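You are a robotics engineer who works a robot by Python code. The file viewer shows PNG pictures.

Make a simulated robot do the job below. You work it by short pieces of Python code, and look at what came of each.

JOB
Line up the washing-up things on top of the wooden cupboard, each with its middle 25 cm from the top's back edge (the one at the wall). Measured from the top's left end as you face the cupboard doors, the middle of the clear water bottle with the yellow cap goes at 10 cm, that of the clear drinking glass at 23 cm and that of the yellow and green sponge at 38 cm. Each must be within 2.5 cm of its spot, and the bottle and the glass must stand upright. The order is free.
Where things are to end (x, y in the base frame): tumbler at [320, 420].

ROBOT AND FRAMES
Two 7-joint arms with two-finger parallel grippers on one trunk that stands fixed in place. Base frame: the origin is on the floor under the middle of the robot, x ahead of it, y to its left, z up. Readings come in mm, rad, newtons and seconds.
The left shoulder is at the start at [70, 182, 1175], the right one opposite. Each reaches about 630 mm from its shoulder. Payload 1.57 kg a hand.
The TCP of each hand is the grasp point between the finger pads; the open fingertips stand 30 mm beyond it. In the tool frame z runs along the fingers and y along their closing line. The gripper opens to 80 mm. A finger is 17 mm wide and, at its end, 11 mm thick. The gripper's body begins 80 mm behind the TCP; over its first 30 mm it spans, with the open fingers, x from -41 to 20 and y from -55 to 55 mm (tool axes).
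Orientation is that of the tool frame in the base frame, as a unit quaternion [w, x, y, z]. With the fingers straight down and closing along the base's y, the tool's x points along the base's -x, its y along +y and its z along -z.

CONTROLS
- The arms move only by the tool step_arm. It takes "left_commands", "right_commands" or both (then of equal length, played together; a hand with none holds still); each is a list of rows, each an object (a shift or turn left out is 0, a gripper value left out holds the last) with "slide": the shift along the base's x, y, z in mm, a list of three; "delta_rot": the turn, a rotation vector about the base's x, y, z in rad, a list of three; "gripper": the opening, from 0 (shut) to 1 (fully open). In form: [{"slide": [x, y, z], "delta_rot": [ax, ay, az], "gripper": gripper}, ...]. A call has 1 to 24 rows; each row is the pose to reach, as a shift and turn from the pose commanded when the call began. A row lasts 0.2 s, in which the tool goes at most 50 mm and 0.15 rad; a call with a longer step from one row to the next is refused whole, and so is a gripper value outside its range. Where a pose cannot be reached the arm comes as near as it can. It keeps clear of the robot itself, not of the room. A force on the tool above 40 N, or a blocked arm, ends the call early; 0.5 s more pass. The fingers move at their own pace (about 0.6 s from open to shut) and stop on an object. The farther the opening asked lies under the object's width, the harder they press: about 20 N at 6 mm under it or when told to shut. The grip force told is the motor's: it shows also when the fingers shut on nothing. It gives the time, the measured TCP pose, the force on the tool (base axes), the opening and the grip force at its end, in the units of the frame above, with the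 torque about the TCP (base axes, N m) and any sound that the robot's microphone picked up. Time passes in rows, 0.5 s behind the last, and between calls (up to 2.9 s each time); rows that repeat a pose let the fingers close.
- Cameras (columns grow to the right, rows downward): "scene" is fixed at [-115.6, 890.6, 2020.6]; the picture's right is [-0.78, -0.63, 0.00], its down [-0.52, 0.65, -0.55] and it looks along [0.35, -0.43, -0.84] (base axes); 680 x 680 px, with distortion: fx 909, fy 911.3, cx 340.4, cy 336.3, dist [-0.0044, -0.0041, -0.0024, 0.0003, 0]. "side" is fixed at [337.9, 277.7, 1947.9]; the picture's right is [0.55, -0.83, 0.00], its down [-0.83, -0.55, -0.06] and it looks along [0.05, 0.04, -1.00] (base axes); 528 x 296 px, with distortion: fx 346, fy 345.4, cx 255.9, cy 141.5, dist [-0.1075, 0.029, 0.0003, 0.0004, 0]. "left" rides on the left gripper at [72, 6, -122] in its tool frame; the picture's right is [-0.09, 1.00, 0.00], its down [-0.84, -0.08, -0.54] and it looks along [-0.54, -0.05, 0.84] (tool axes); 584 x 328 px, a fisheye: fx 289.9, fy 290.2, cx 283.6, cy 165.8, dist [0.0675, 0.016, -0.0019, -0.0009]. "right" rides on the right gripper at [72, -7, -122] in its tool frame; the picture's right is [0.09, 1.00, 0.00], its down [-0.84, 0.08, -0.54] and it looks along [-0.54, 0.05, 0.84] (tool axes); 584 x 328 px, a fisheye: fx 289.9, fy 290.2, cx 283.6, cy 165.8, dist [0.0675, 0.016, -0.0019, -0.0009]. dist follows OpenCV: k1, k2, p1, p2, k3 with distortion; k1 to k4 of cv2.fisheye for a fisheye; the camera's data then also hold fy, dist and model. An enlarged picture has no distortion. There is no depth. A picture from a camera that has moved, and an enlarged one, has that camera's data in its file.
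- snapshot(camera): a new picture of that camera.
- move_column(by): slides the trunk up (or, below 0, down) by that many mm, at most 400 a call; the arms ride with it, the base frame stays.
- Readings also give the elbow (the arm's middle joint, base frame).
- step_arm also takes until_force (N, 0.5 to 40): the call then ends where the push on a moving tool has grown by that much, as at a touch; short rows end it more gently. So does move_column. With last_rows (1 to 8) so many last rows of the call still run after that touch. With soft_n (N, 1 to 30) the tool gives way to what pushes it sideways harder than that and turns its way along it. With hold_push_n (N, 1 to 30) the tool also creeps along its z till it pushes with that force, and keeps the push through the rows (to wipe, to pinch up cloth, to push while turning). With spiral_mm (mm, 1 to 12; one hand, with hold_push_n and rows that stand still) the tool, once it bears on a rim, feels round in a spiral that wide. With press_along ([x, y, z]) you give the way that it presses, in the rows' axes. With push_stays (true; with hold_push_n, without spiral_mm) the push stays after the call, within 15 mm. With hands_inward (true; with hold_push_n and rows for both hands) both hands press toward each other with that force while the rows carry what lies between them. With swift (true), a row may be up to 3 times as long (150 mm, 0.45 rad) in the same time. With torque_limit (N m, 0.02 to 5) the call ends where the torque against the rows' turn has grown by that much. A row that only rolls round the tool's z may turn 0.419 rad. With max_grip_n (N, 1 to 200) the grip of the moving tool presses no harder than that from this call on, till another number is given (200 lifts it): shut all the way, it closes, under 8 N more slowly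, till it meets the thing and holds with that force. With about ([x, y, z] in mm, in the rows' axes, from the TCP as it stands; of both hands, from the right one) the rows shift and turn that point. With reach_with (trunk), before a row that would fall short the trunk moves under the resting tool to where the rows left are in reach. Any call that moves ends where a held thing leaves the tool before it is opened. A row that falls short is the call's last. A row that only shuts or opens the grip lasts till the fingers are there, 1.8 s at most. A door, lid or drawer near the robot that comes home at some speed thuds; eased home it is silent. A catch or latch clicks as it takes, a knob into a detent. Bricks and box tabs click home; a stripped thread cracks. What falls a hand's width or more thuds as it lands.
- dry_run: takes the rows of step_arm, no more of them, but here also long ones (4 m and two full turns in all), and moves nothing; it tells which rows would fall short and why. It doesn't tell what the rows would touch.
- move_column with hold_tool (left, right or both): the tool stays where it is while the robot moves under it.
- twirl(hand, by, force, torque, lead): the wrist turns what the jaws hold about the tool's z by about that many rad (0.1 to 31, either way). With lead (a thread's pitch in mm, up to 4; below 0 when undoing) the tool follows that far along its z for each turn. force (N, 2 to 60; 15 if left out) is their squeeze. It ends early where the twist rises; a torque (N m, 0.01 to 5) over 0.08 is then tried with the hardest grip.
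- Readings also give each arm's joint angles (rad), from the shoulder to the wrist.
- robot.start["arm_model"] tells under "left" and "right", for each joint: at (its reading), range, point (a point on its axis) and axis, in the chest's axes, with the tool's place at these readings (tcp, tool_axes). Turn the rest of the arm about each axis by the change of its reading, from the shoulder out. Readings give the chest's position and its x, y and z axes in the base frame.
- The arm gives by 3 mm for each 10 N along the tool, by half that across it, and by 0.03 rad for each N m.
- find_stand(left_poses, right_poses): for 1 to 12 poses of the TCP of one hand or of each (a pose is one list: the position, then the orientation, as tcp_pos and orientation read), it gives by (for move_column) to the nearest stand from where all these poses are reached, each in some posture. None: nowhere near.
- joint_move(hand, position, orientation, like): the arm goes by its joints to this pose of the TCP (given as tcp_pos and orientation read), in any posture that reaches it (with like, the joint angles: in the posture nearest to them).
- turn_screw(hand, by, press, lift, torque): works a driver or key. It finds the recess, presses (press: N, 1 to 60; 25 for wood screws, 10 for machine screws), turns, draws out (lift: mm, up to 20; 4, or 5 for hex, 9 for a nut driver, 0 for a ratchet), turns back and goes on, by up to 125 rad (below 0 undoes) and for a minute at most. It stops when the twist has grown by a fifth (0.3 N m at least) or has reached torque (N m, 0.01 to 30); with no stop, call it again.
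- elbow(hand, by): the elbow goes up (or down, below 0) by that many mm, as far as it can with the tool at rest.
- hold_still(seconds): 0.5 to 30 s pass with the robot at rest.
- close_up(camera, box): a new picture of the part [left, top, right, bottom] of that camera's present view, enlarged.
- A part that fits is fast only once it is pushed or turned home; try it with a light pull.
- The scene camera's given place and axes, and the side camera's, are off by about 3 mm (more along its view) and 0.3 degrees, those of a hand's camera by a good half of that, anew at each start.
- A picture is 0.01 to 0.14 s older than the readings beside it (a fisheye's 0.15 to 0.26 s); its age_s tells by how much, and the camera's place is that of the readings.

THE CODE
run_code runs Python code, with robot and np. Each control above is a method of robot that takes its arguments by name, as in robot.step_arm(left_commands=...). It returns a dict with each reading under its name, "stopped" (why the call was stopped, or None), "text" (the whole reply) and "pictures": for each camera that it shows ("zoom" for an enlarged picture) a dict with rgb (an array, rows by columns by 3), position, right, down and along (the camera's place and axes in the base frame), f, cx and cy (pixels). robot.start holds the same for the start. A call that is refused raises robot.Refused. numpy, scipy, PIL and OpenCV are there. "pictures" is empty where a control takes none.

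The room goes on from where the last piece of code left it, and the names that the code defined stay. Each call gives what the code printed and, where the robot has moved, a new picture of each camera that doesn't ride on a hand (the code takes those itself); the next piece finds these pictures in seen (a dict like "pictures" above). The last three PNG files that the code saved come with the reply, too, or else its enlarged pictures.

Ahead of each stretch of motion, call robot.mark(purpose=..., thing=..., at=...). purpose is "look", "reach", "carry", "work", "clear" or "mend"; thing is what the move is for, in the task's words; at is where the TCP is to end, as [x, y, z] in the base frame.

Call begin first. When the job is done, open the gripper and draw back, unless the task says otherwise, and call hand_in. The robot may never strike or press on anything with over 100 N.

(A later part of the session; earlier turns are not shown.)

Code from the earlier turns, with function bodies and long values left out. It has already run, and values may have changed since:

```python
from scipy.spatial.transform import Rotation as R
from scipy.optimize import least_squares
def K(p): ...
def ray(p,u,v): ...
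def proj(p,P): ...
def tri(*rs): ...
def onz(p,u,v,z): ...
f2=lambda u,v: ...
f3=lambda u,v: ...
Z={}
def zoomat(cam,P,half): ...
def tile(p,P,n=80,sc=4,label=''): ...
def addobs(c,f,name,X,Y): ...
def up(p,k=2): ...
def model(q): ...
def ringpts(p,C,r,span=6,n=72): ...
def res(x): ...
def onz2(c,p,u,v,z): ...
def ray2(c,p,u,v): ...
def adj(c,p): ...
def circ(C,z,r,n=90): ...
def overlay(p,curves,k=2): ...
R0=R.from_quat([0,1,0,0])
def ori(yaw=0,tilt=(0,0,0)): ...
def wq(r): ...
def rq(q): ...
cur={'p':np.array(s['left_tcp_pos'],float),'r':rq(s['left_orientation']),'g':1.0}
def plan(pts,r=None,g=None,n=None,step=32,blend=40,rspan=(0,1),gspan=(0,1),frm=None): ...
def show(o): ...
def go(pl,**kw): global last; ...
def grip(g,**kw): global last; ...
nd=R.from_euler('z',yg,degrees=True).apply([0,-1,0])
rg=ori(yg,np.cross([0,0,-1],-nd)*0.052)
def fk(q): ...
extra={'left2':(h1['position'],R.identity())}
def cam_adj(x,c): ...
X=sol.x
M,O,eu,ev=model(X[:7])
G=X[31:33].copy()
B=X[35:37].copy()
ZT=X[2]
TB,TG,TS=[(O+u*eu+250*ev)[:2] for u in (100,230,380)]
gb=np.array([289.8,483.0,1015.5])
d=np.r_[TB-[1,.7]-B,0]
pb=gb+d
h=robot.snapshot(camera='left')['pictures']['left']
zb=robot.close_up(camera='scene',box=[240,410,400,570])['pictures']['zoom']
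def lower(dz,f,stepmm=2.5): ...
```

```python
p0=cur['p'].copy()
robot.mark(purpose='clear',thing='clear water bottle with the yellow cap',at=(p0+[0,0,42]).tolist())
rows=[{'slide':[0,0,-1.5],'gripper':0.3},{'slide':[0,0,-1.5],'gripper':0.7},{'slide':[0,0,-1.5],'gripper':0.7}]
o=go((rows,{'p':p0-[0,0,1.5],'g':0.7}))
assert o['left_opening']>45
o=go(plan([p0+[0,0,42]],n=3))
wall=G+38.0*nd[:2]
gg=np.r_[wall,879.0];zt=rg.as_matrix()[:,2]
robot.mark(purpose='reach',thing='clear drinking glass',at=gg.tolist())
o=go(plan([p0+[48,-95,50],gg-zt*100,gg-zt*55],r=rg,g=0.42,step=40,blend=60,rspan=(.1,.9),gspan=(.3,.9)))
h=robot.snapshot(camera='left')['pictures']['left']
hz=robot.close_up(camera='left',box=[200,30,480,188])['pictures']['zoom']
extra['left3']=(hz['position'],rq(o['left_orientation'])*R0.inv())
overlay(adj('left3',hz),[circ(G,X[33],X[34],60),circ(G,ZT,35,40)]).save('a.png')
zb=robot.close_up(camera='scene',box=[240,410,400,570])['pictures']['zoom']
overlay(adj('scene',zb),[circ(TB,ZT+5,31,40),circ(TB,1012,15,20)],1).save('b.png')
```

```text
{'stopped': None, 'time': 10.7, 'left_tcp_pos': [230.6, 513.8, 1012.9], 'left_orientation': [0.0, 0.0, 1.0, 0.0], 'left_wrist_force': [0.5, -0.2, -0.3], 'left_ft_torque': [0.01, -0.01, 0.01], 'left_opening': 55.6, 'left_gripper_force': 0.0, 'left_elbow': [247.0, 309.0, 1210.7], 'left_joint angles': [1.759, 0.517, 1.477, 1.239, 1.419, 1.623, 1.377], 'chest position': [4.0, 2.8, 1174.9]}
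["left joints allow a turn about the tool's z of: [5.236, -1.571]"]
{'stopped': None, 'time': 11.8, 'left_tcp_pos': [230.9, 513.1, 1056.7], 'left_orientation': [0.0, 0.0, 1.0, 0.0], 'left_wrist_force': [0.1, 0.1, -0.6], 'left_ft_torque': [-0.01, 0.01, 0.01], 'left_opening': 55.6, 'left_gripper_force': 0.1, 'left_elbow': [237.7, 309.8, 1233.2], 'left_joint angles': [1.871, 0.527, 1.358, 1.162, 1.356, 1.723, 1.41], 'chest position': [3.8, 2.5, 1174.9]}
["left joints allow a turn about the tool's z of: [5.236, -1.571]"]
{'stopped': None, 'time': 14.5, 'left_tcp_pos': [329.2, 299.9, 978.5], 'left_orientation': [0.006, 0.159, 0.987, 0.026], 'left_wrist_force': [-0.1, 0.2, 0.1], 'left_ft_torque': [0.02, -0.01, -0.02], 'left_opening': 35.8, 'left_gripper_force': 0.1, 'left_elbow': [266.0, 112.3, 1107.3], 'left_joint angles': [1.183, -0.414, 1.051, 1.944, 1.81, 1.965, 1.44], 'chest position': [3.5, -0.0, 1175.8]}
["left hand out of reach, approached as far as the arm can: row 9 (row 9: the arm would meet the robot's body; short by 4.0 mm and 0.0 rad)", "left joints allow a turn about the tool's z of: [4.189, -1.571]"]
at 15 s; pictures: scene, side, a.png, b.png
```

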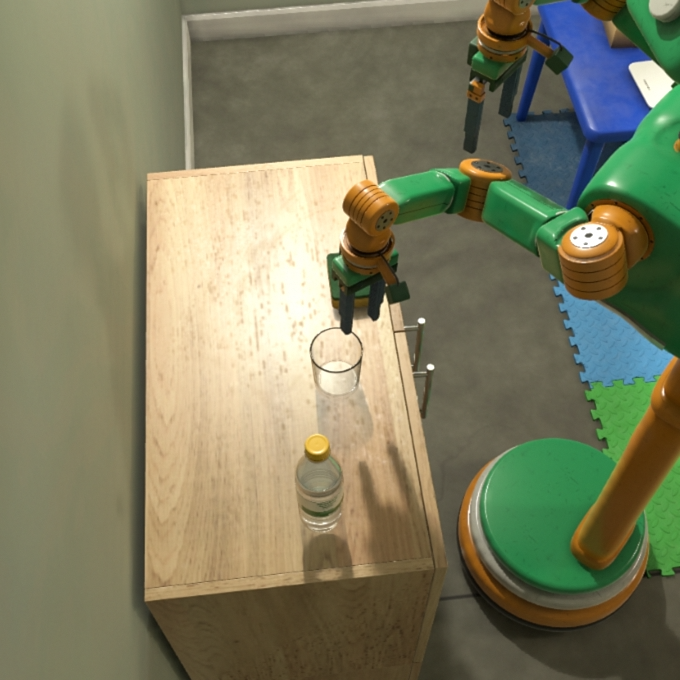

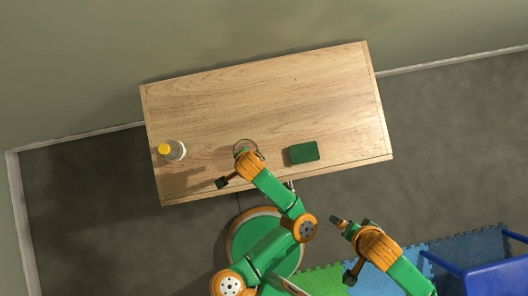

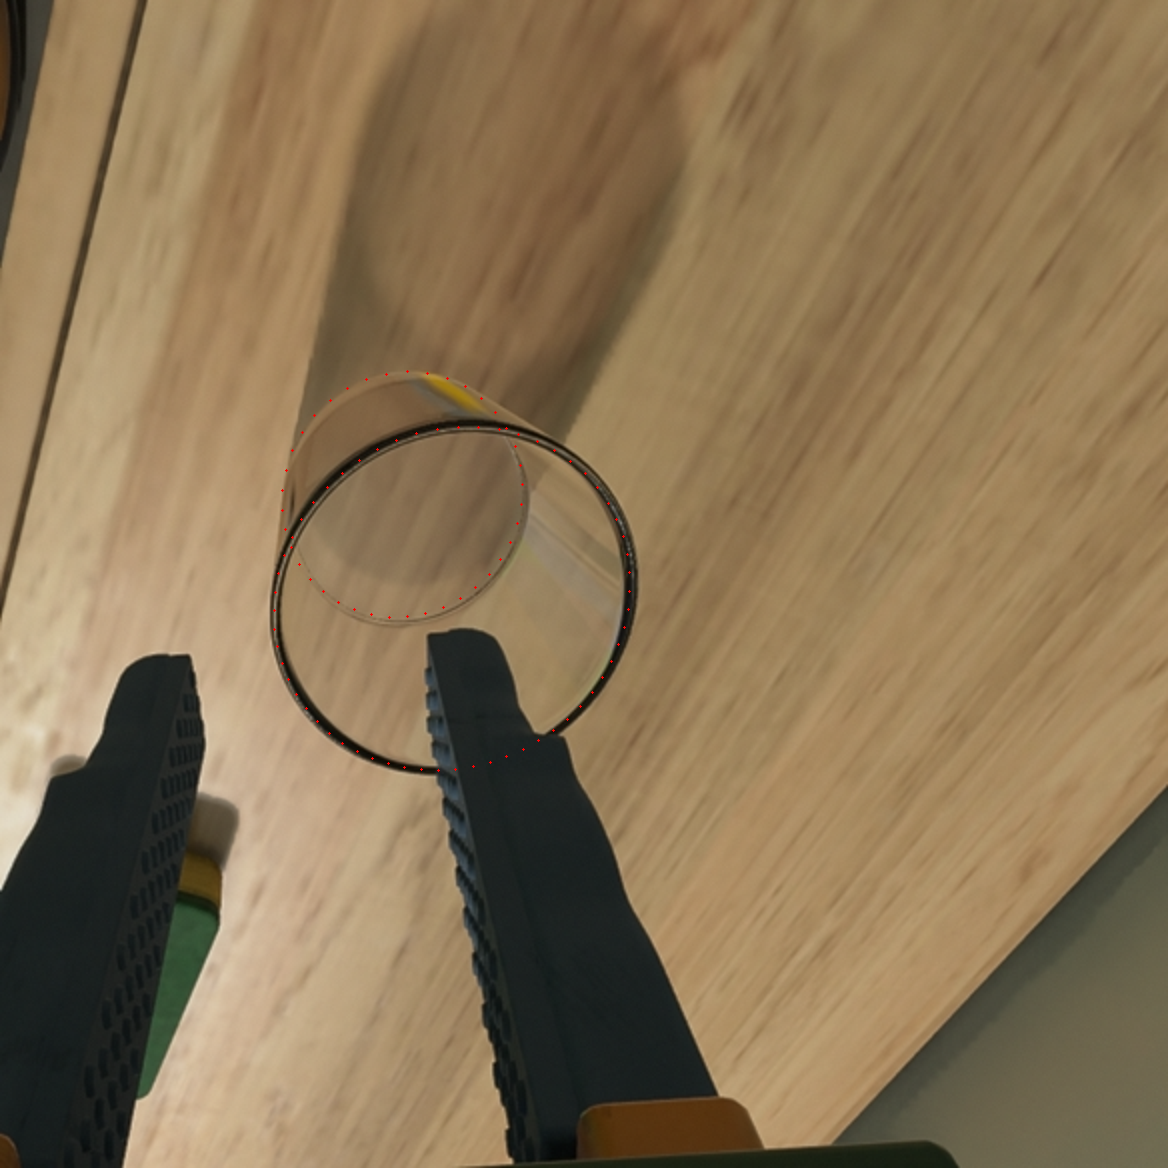

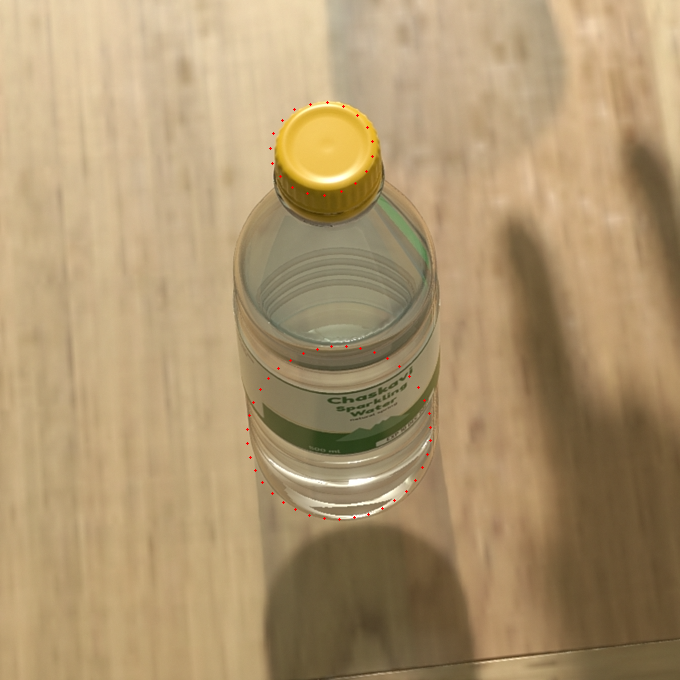

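```python
def sync(o):
    cur['p']=np.array(o['left_tcp_pos'],float);cur['r']=rq(o['left_orientation'])
sync(o);print(o['text'])
pl=plan([gg-zt*55,gg],r=rg,g=0.42,step=25)
print(robot.dry_run(left_commands=pl[0])['text'])
pg=gg+np.r_[TG-[1.5,1]-G,0]
SP=tri(ray2('scene',Z['scene','S'],354,321),ray2('side',Z['side','S'],953-680,152))[0];print(SP);SP=SP[:2]
def dr(poses):
    rows=[{'slide':(np.array(p)-cur['p']).tolist(),'delta_rot':(r*cur['r'].inv()).as_rotvec().tolist()} for p,r in poses]
    print(robot.dry_run(left_commands=rows)['text'])
dr([(gg-zt*55,rg),(gg,rg),(gg+[0,0,25],rg),(pg+[0,0,25],rg),(pg,rg),(pg-zt*55,rg),([390,270,935],ori(-35)),([*SP,880],ori(-46)),([*SP,832],ori(-46)),([*SP,860],ori(-46)),([*TS,860],ori(-45)),([*TS,832],ori(-45)),([*TS,950],ori(-45))])
```

```text
time: 14.5
left_tcp_pos: [329.2, 299.9, 978.5]
left_orientation: [0.006, 0.159, 0.987, 0.026]
left_wrist_force: [-0.1, 0.2, 0.1]
left_ft_torque: [0.02, -0.01, -0.02]
left_opening: 35.8
left_gripper_force: 0.1
left_joint angles: [1.183, -0.414, 1.051, 1.944, 1.81, 1.965, 1.44]
left_elbow: [266.0, 112.3, 1107.3]
left hand out of reach, approached as far as the arm can: row 9 (row 9: the arm would meet the robot's body; short by 4.0 mm and 0.0 rad)
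right_tcp_pos: [329.5, 5.9, 1128.3]
right_orientation: [-0.001, 0.0, 1.0, 0.0]
right_wrist_force: [0.1, 0.5, -0.2]
right_ft_torque: [-0.06, 0.0, -0.01]
right_opening: 80.2
right_gripper_force: 0.0
right_joint angles: [1.955, 0.068, -1.307, 1.347, -1.241, 1.92, -1.752]
right_elbow: [271.9, -173.2, 1264.0]
left joints allow a turn about the tool's z of: [4.189, -1.571]
trunk travel left (down, up): [-812.0, 128.0]
chest position: [3.5, -0.0, 1175.8]
chest axes: [[1.0, 0.0, -0.0029], [0.0, 1.0, -0.0008], [0.0029, 0.0008, 1.0]]
left hand would fall short: row 2, 3, 4, 5, 6, 7 (row 2: the arm would meet the robot's body; short by 12.0 mm and 0.0 rad; another posture of the arm reaches the last pose; with reach_with the robot looks for a place from which the rows are in reach)
[452.085 169.812 828.612]
left hand would fall short: row 1, 2, 3, 8 (row 1: the arm would meet the robot's body; short by 43.0 mm and 0.035 rad; another posture of the arm reaches the last pose; with reach_with the robot looks for a place from which the rows are in reach)
at 15 s; pictures: scene, side
```

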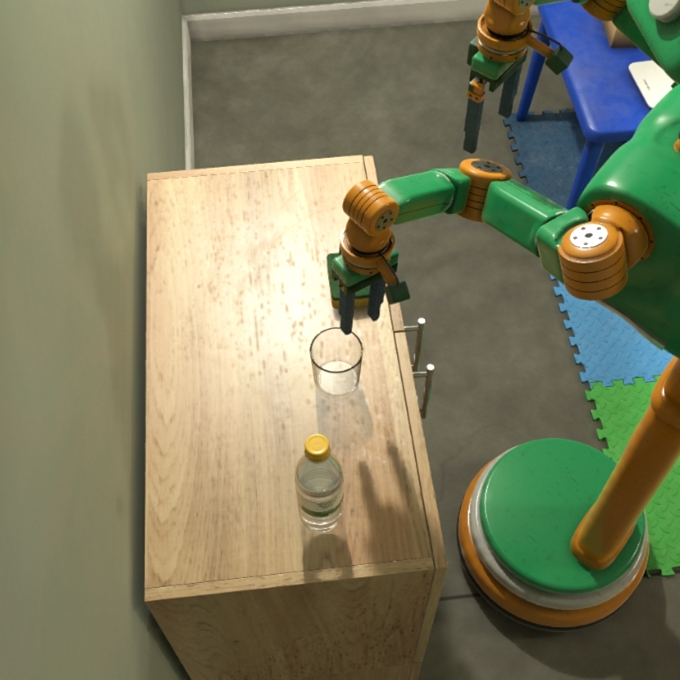

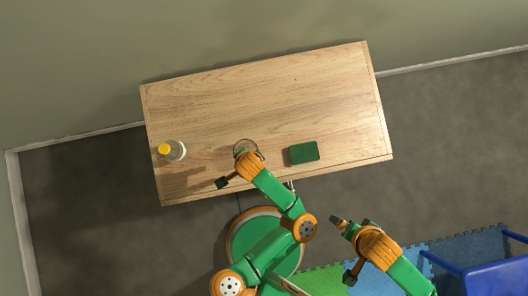

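```python
ch=np.array(o['chest position']);CA=np.array(o['chest axes'])
def fkb(q):
    P,r=fk(q);return ch+P@CA,R.from_matrix(CA.T)*r
qn=np.array(o['left_joint angles']);P,r=fkb(qn);print(P[[1,3,5,7]],wq(r))
def swivel(P):
    a=P[5]-P[1];a/=np.linalg.norm(a);u=np.array([0,0,1.])-a*a[2];u/=np.linalg.norm(u);l=np.cross(u,a);e=P[3]-P[1]
    return np.arctan2(e@l,e@u)
def ik(p,r,sw,q0):
    def f(q):
        P,rr=fkb(q);return np.r_[P[7]-p,200*(rr*r.inv()).as_rotvec(),100*(swivel(P)-sw)]
    return least_squares(f,q0).x
print(np.degrees(swivel(P)))
np.set_printoptions(precision=2,suppress=True,linewidth=150)
for n,p,r in [('now',cur['p'],cur['r']),('pre',gg-zt*70,rg),('gg',gg,rg),('pg',pg,rg),('sp',[*SP,835],ori(-46))]:
    q=qn;print(n)
    for sw in (-110,-90,-70,-50,-30,-10,10,40):
        q=ik(np.array(p),r,np.radians(sw),q);print(sw,q,fkb(q)[0][3].round())
```

```text
[[  71.309  180.1   1175.656]
 [ 267.741  110.052 1107.155]
 [ 323.363  286.894 1189.728]
 [ 327.463  297.252  980.021]] [0.005836709684654586, 0.16022705093618655, 0.9867166104871271, 0.02614489543189739]
-118.39473086063784
now
-110 [ 1.3  -0.45  1.19  1.93  1.73  1.84  1.42] [ 271.  103. 1128.]
-90 [ 1.6  -0.51  1.55  1.93  1.54  1.54  1.4 ] [ 273.   94. 1183.]
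-70 [ 1.91 -0.46  1.91  1.93  1.35  1.25  1.44] [ 267.  101. 1237.]
-50 [ 2.17 -0.33  2.23  1.93  1.12  0.97  1.55] [ 254.  126. 1285.]
-30 [ 2.37 -0.13  2.49  1.93  0.78  0.73  1.78] [ 236.  164. 1320.]
-10 [2.52 0.1  2.7  1.93 0.25 0.58 2.2 ] [ 214.  212. 1339.]
10 [ 2.61  0.36  2.9   1.93 -0.38  0.6   2.74] [ 192.  262. 1339.]
40 [ 2.66  0.77  3.2   1.93 -1.04  0.9   3.23] [ 164.  332. 1304.]
pre
-110 [ 1.22 -0.5   1.22  1.91  1.82  1.78  1.47] [ 263.   94. 1112.]
-90 [ 1.53 -0.55  1.6   1.91  1.63  1.49  1.43] [ 269.   86. 1166.]
-70 [ 1.84 -0.49  1.97  1.91  1.44  1.19  1.44] [ 269.   96. 1220.]
-50 [ 2.09 -0.34  2.29  1.91  1.21  0.91  1.52] [ 262.  123. 1268.]
-30 [ 2.28 -0.14  2.55  1.91  0.87  0.65  1.73] [ 249.  163. 1303.]
-10 [2.4  0.11 2.77 1.91 0.29 0.49 2.19] [ 232.  211. 1322.]
10 [ 2.48  0.37  2.97  1.91 -0.45  0.51  2.81] [ 213.  263. 1322.]
40 [ 2.49  0.78  3.29  1.91 -1.13  0.83  3.31] [ 185.  331. 1287.]
gg
-110 [ 1.05 -0.49  1.32  1.81  2.02  1.61  1.55] [ 250.   97. 1079.]
-90 [ 1.35 -0.5   1.69  1.81  1.82  1.35  1.45] [ 268.   94. 1129.]
-70 [ 1.63 -0.42  2.05  1.81  1.64  1.07  1.4 ] [ 279.  108. 1178.]
-50 [ 1.86 -0.27  2.36  1.81  1.42  0.78  1.42] [ 282.  137. 1222.]
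-30 [ 2.02 -0.06  2.61  1.81  1.11  0.51  1.56] [ 276.  179. 1254.]
-10 [2.13 0.18 2.83 1.81 0.42 0.31 2.07] [ 264.  226. 1271.]
10 [ 2.19  0.44  3.04  1.81 -0.64  0.34  2.98] [ 245.  275. 1271.]
40 [ 2.14  0.84  3.42  1.81 -1.36  0.71  3.44] [ 210.  338. 1239.]
pg
-110 [ 1.13 -0.12  1.47  1.65  2.02  1.59  1.3 ] [ 270.  176. 1083.]
-90 [ 1.38 -0.11  1.75  1.65  1.8   1.34  1.21] [ 286.  178. 1129.]
-70 [ 1.61 -0.03  2.01  1.65  1.59  1.08  1.17] [ 290.  193. 1175.]
-50 [1.82 0.1  2.25 1.65 1.34 0.82 1.21] [ 284.  219. 1215.]
-30 [2.   0.27 2.47 1.65 0.98 0.57 1.37] [ 267.  253. 1245.]
-10 [2.14 0.48 2.66 1.65 0.36 0.4  1.82] [ 241.  290. 1261.]
10 [ 2.25  0.71  2.85  1.65 -0.49  0.42  2.49] [ 210.  327. 1261.]
40 [ 2.34  1.08  3.16  1.65 -1.24  0.73  2.97] [ 162.  372. 1232.]
sp
-110 [ 1.09 -0.4   1.18  0.83  2.02  1.41  1.96] [ 261.  115. 1087.]
-90 [ 1.24 -0.42  1.56  0.83  1.71  1.27  1.91] [ 268.  111. 1108.]
-70 [ 1.38 -0.4   1.94  0.83  1.39  1.13  1.92] [ 275.  115. 1128.]
-50 [ 1.5  -0.33  2.31  0.83  1.05  0.99  1.97] [ 282.  126. 1146.]
-30 [ 1.59 -0.22  2.65  0.83  0.66  0.88  2.09] [ 287.  142. 1160.]
-10 [ 1.63 -0.09  2.98  0.82  0.23  0.82  2.27] [ 290.  163. 1167.]
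10 [ 1.63  0.04  3.31  0.82 -0.23  0.82  2.46] [ 291.  185. 1167.]
40 [ 1.55  0.22  3.8   0.83 -0.86  0.93  2.71] [ 287.  215. 1154.]
at 15 s; pictures: none, as the robot has not moved
```

```python
def glassgrasp(yaw,side):
    nd=R.from_euler('z',yaw,degrees=True).apply([0,side,0])
    rg=ori(yaw,np.cross([0,0,-1],-nd)*0.052)
    gg=np.r_[G+38*nd[:2],879.];return gg,gg+np.r_[TG-[1.5,1]-G,0],rg,rg.as_matrix()[:,2]
for yaw in (-55,-65):
    g2,p2,r2,z2_=glassgrasp(yaw,1);print(yaw,g2,p2,z2_,'cam',p2+r2.apply([72,6,-122]))
    for off in (0,12):
        S2=SP-off*eu[:2];T2=TS-off*eu[:2]
        dr([(g2-z2_*70,r2),(g2,r2),(g2+[0,0,22],r2),(p2+[0,0,22],r2),(p2,r2),(p2-z2_*55,r2),([385,330,935],ori(-50)),([*(S2-20*eu[:2]),885],ori(-46)),([*S2,865],ori(-46)),([*S2,832],ori(-46)),([*(S2-10*eu[:2]),855],ori(-46)),([*T2,855],ori(-45)),([*T2,832],ori(-45)),([*T2,950],ori(-45))])
```

```text
-55 [381.56 349.52 879.  ] [353.55 443.62 879.  ] [-0.04 -0.03 -1.  ] cam [ 322.36  509.67 1000.52]
left hand would fall short: row 8 (row 8: the arm would meet the robot's body; short by 71.0 mm and 0.035 rad; another posture of the arm reaches the last pose; with reach_with the robot looks for a place from which the rows are in reach)
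left hand would fall short: row 8 (row 8: the arm would meet the robot's body; short by 67.0 mm and 0.035 rad; another posture of the arm reaches the last pose; with reach_with the robot looks for a place from which the rows are in reach)
-65 [384.87 343.78 879.  ] [356.86 437.88 879.  ] [-0.05 -0.02 -1.  ] cam [ 337.61  508.35 1000.52]
left hand would fall short: row 8 (row 8: the arm would meet the robot's body; short by 78.0 mm and 0.035 rad; another posture of the arm reaches the last pose; with reach_with the robot looks for a place from which the rows are in reach)
left hand would fall short: row 8 (row 8: the arm would meet the robot's body; short by 67.0 mm and 0.035 rad; another posture of the arm reaches the last pose; with reach_with the robot looks for a place from which the rows are in reach)
at 15 s; pictures: scene, side
```

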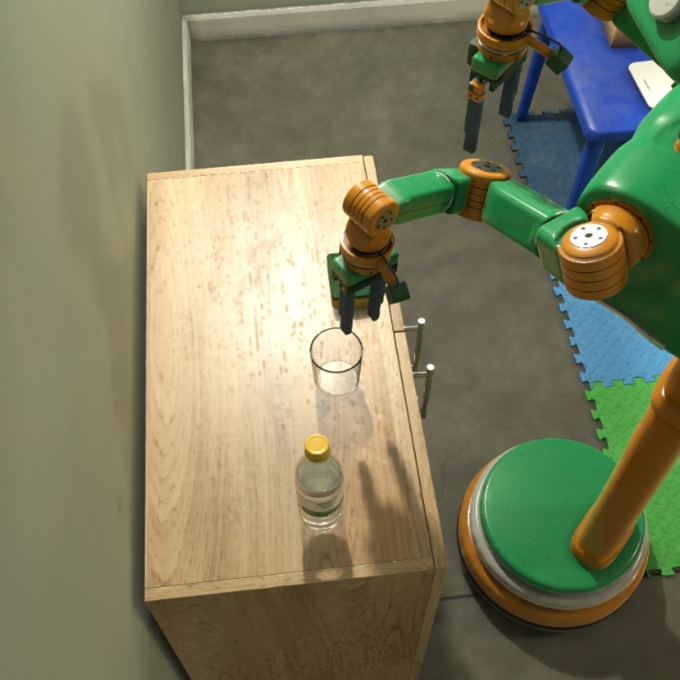

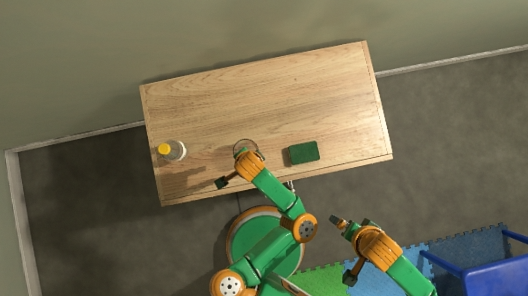

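```python
gg,pg,rg,zt=glassgrasp(-55,1)
pl=plan([gg-zt*85,gg-zt*52],r=rg,g=0.42,step=30)
t=robot.dry_run(left_commands=pl[0])['text'];print(t)
if 'every row is in reach' in t:
    robot.mark(purpose='reach',thing='clear drinking glass',at=gg.tolist())
    o=go(pl);print(cur['p'],wq(rg))
    hz=robot.close_up(camera='left',box=[150,50,350,250])['pictures']['zoom']
    extra['left3']=(hz['position'],rq(o['left_orientation'])*R0.inv())
    overlay(adj('left3',hz),[circ(G,X[33],X[34],60),circ(G,ZT,35,40)]).save('a.png')
```

```text
every row is in reach
{'stopped': None, 'time': 16.4, 'left_tcp_pos': [385.5, 354.1, 932.0], 'left_orientation': [-0.013, 0.462, 0.886, -0.025], 'left_wrist_force': [-0.4, -0.4, 0.1], 'left_ft_torque': [0.02, 0.03, 0.01], 'left_opening': 32.8, 'left_gripper_force': 0.0, 'left_elbow': [284.7, 185.5, 1123.6], 'left_joint angles': [1.321, -0.079, 1.332, 1.248, 1.854, 1.738, 1.056], 'chest position': [4.3, 2.1, 1174.7]}
["left joints allow a turn about the tool's z of: [4.014, -1.92]"]
[383.78 351.07 930.93] [-0.012004111374224184, 0.4615925509955638, 0.8867110404055045, -0.023059683400055937]
at 16 s; pictures: scene, side, a.png
```

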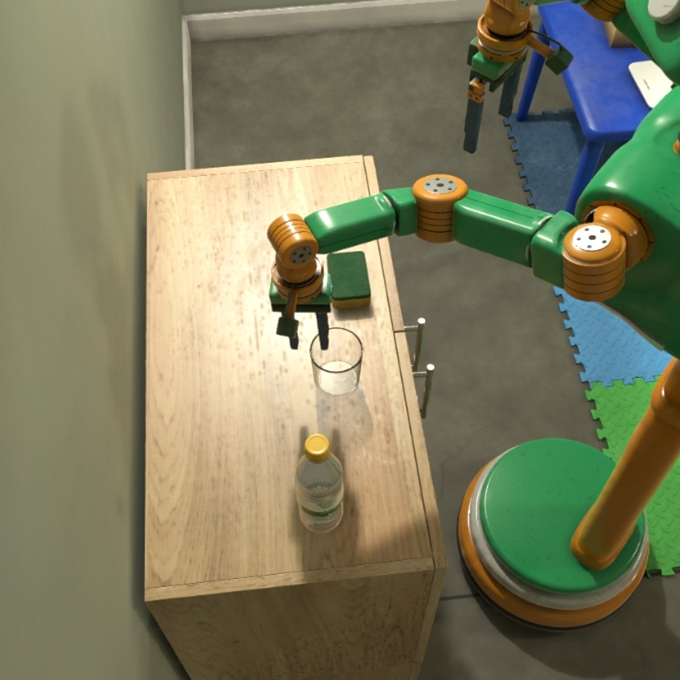

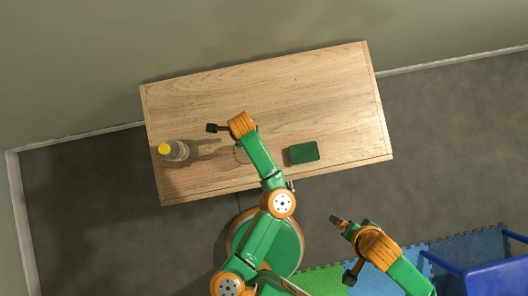

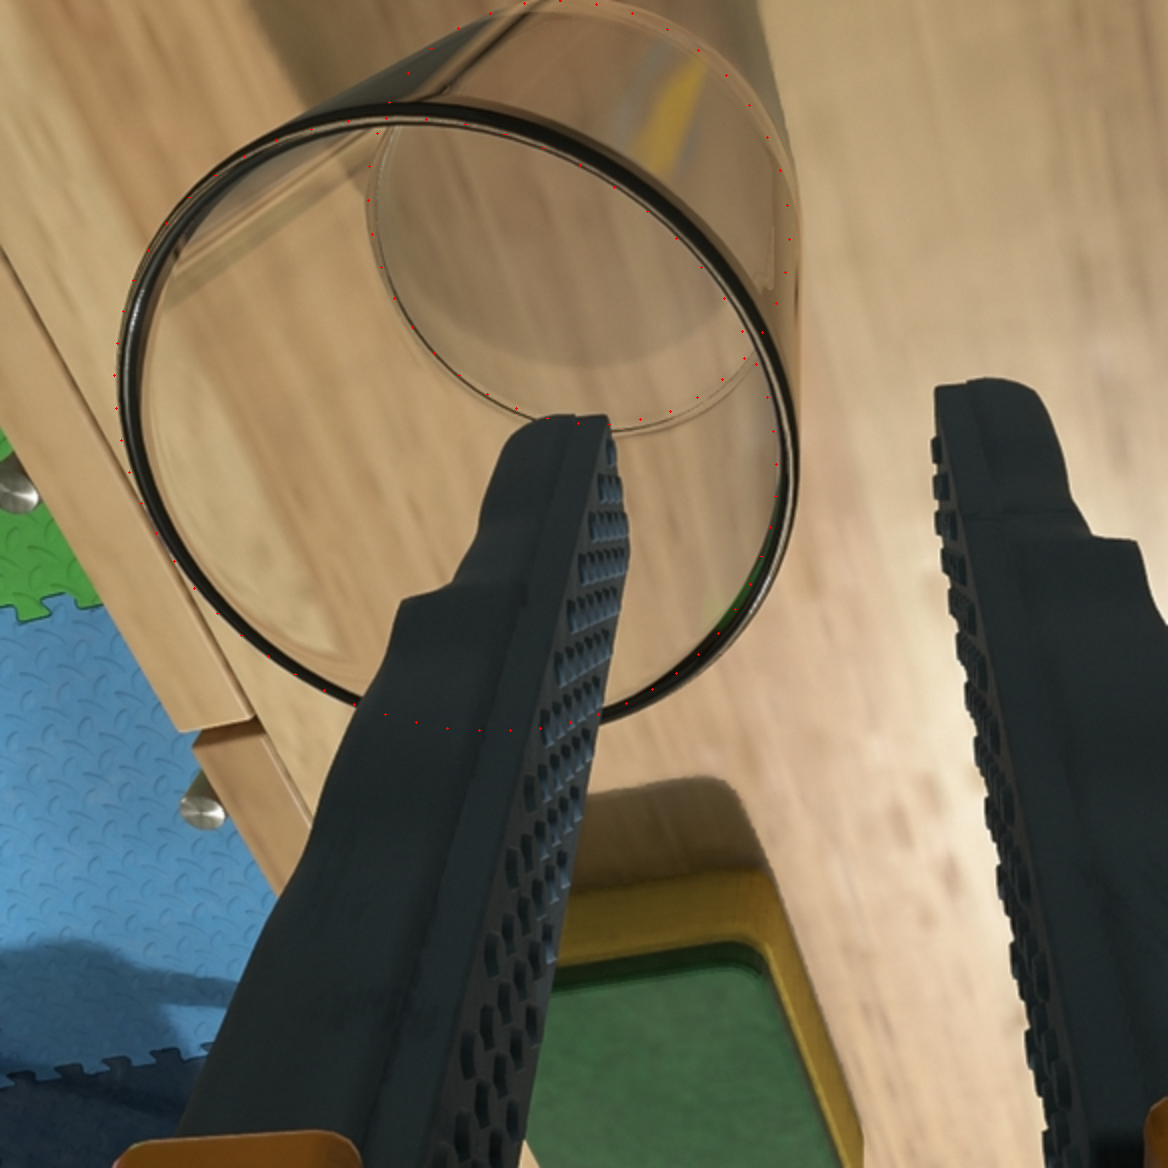

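```python
cur['p']=np.array(o['left_tcp_pos'])-[0,0,.5]
gg=gg+0.4*rg.as_matrix()[:,1]
o=go(plan([gg],n=5))
assert not o['stopped'] and np.linalg.norm(o['left_wrist_force'])<3
o=grip(0.0)
h=robot.snapshot(camera='left')['pictures']['left'];up(h).save('a.png')
zg=robot.close_up(camera='scene',box=[280,305,394,419])['pictures']['zoom']
overlay(adj('scene',zg),[circ(G,X[33],39.7,50),circ(G,ZT,35,50)],1).save('b.png')
```

```text
{'stopped': None, 'time': 17.7, 'left_tcp_pos': [380.8, 347.6, 879.3], 'left_orientation': [-0.012, 0.462, 0.887, -0.024], 'left_wrist_force': [0.0, 1.4, 0.1], 'left_ft_torque': [-0.03, -0.02, 0.01], 'left_opening': 32.8, 'left_gripper_force': 0.0, 'left_elbow': [279.3, 182.6, 1103.2], 'left_joint angles': [1.21, -0.096, 1.407, 1.223, 1.929, 1.609, 1.084], 'chest position': [4.3, 2.0, 1174.7]}
["left joints allow a turn about the tool's z of: [4.363, -1.92]"]
{'stopped': None, 'time': 18.2, 'left_tcp_pos': [379.2, 348.4, 878.8], 'left_orientation': [-0.012, 0.461, 0.887, -0.025], 'left_wrist_force': [-0.5, 0.1, 0.0], 'left_ft_torque': [0.04, -0.03, -0.02], 'left_opening': 4.1, 'left_gripper_force': 20.0, 'left_elbow': [279.3, 182.6, 1103.2], 'left_joint angles': [1.208, -0.096, 1.407, 1.227, 1.929, 1.611, 1.079], 'chest position': [4.3, 2.0, 1174.7]}
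["left joints allow a turn about the tool's z of: [4.363, -1.92]"]
at 18 s; pictures: scene, side, a.png, b.png
```

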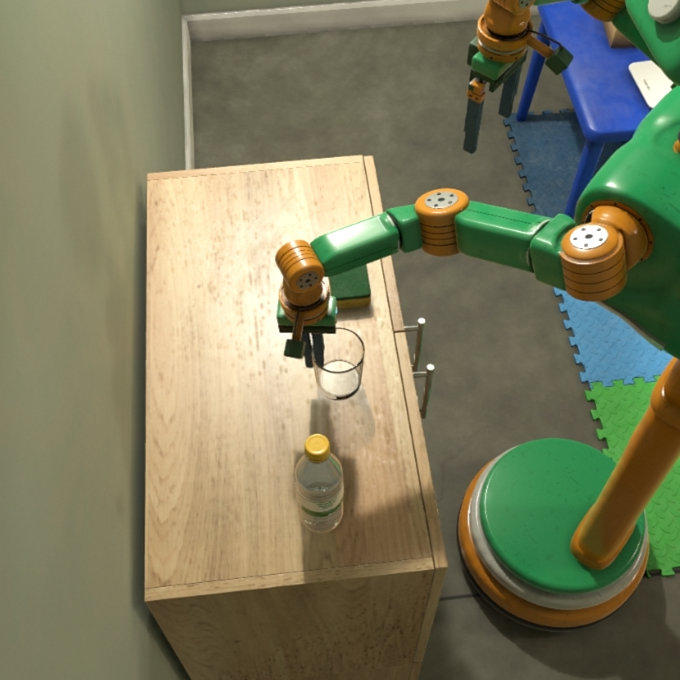

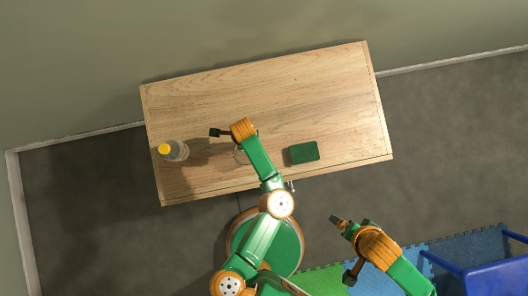

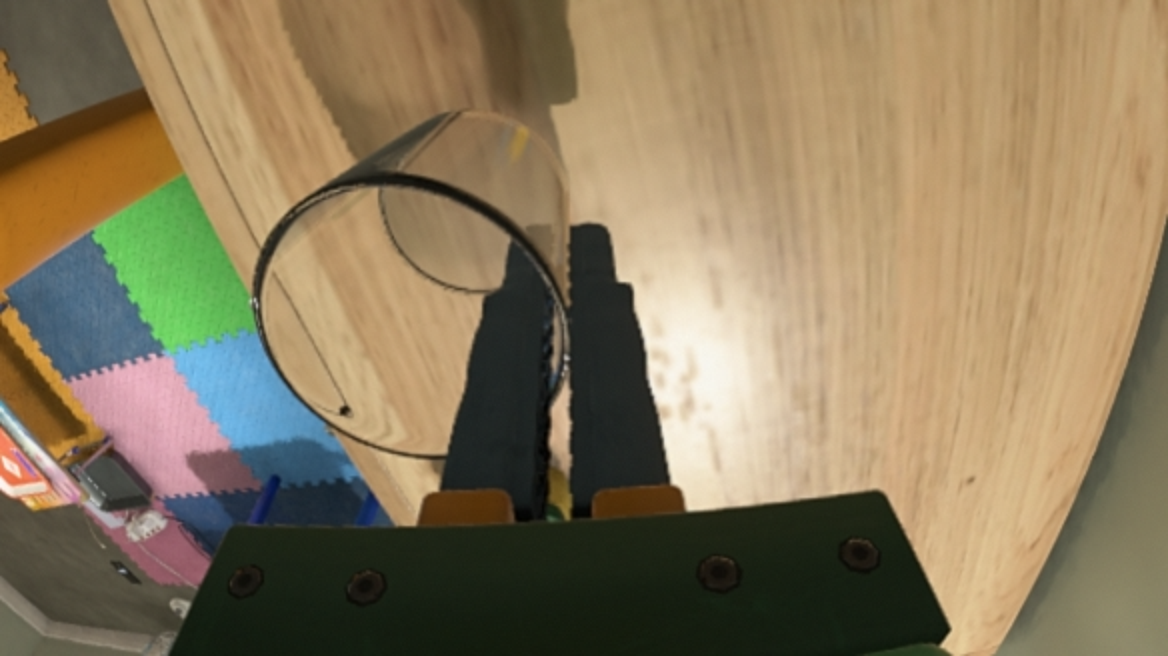

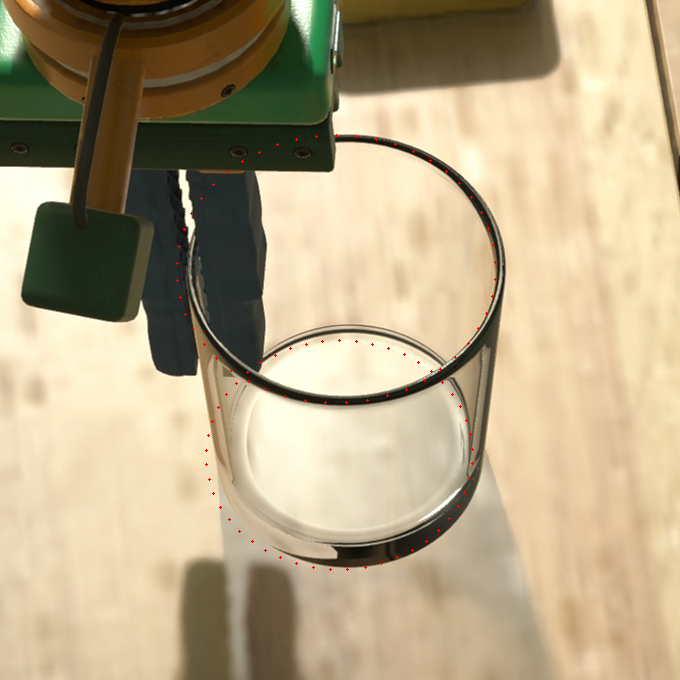

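```python
pg=gg+[-26,95.5,0]
pl=plan([gg+[0,0,26],pg+[0,0,26],pg+[0,0,8]],n=10,blend=24)
t=robot.dry_run(left_commands=pl[0])['text'];print(t);assert 'every row' in t
robot.mark(purpose='carry',thing='clear drinking glass',at=pg.tolist())
o=go(pl)
h=robot.snapshot(camera='left')['pictures']['left'];up(h).save('a.png')
zg=robot.close_up(camera='scene',box=[255,345,385,475])['pictures']['zoom']
overlay(adj('scene',zg),[circ(TG,X[33]+8,39.7,50),circ(TG,ZT+8,35,50)],1).save('b.png')
```

```text
every row is in reach
{'stopped': None, 'time': 20.7, 'left_tcp_pos': [354.4, 439.3, 896.1], 'left_orientation': [-0.016, 0.459, 0.888, -0.031], 'left_wrist_force': [2.2, -4.6, 17.3], 'left_ft_torque': [-0.35, 0.51, 0.2], 'left_opening': 5.9, 'left_gripper_force': 19.9, 'left_elbow': [259.8, 280.8, 1116.0], 'left_joint angles': [1.267, 0.351, 1.431, 0.792, 1.911, 1.604, 1.058], 'chest position': [2.5, -3.0, 1174.7]}
["left joints allow a turn about the tool's z of: [4.189, -1.92]"]
at 21 s; pictures: scene, side, a.png, b.png
```

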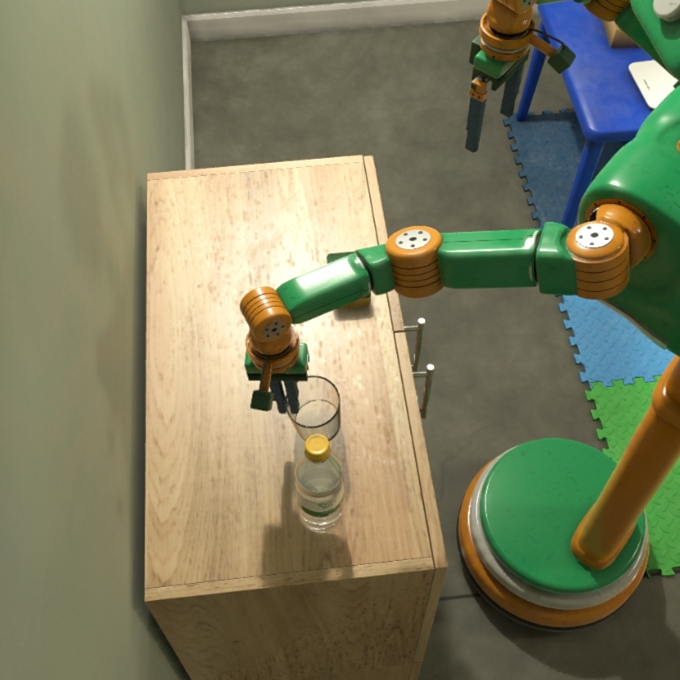

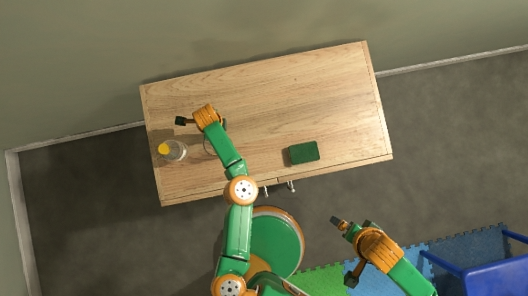

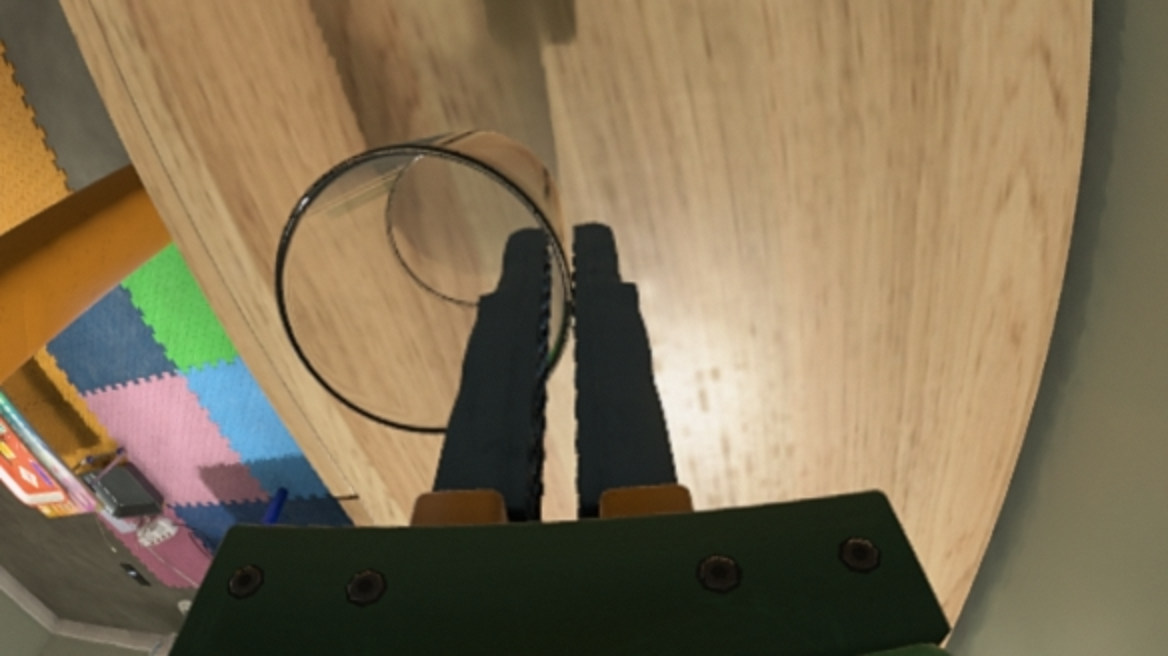

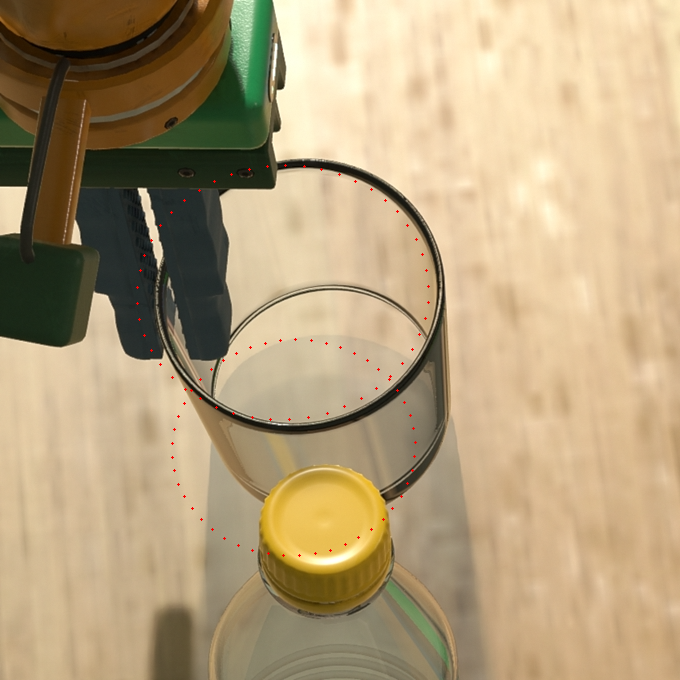

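```python
hz=robot.close_up(camera='left',box=[110,40,310,240])['pictures']['zoom']
extra['left4']=(hz['position'],rq(o['left_orientation'])*R0.inv())
zg=robot.close_up(camera='scene',box=[255,345,385,475])['pictures']['zoom']
pA,pB=adj('scene',zg),adj('left4',h)
rimA=[(305,160),(380,182),(425,230),(441,285),(425,350),(370,408),(295,428),(230,411),(180,362),(159,300)]
rimB=[f2(*x) for x in [(405,147),(340,168),(300,205),(278,280),(295,350),(350,409),(430,431),(480,162),(535,210),(570,290)]]
botB=[f2(*x) for x in [(387,205),(395,250),(425,286),(465,303),(397,172)]]
botA=[(330,287),(270,303),(232,338),(390,302),(420,330)]
def gl(q):
    Rg=R.from_rotvec([q[3],q[4],0]);return q[:3],Rg
def rr(p,uvs,C,n):
    out=[]
    for uv in uvs:
        o_,d=ray(p,*uv);P=o_+d*((C-o_)@n)/(d@n);out.append(np.linalg.norm(P-C))
    return np.array(out)
def f(q):
    C,Rg=gl(q);n=Rg.apply([0,0,1])
    return np.r_[rr(pA,rimA,C,n)-38.6,rr(pB,rimB,C,n)-38.6,rr(pB,botB,C-n*83.5,n)-34.3,rr(pA,botA,C-n*83.5,n)-34.3]
so=least_squares(f,[320,420,885,0,0]);print(so.x,so.fun)
C,Rg=gl(so.x);n=Rg.apply([0,0,1]);print('axis',n*100,np.degrees(np.arccos(n[2])),'base',C-90.5*n)
foot=C+Rg.apply(circ((0,0),-90.5,35));low=foot[foot[:,2].argmin()];print('low',low)
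print('tool axes',rq(o['left_orientation']).inv().apply(n),rq(o['left_orientation']).inv().apply(C-o['left_tcp_pos']))
cv=[C+Rg.apply(circ((0,0),0,38.6,50)),foot]
overlay(adj('left4',hz),cv).save('a.png');overlay(pA,cv).save('b.png')
```

```text
[320.99 419.71 892.46  -0.15  -0.04] [ 1.19  0.72  0.28  0.33 -0.02  0.23  0.06 -0.59 -1.3  -0.21  0.94  0.01 -0.27 -0.64  0.05  0.44 -0.76  1.46  0.65  0.67  0.53 -0.27 -0.96 -0.98
  1.13  0.9   0.73  0.04  0.79 -0.08]
axis [-3.67 14.76 98.84] 8.748358554392444 base [324.32 406.36 803.01]
low [315.26 439.74 797.69]
tool axes [ 0.14 -0.01 -0.99] [  3.34 -38.23   6.32]
at 21 s; pictures: a.png, b.png
```

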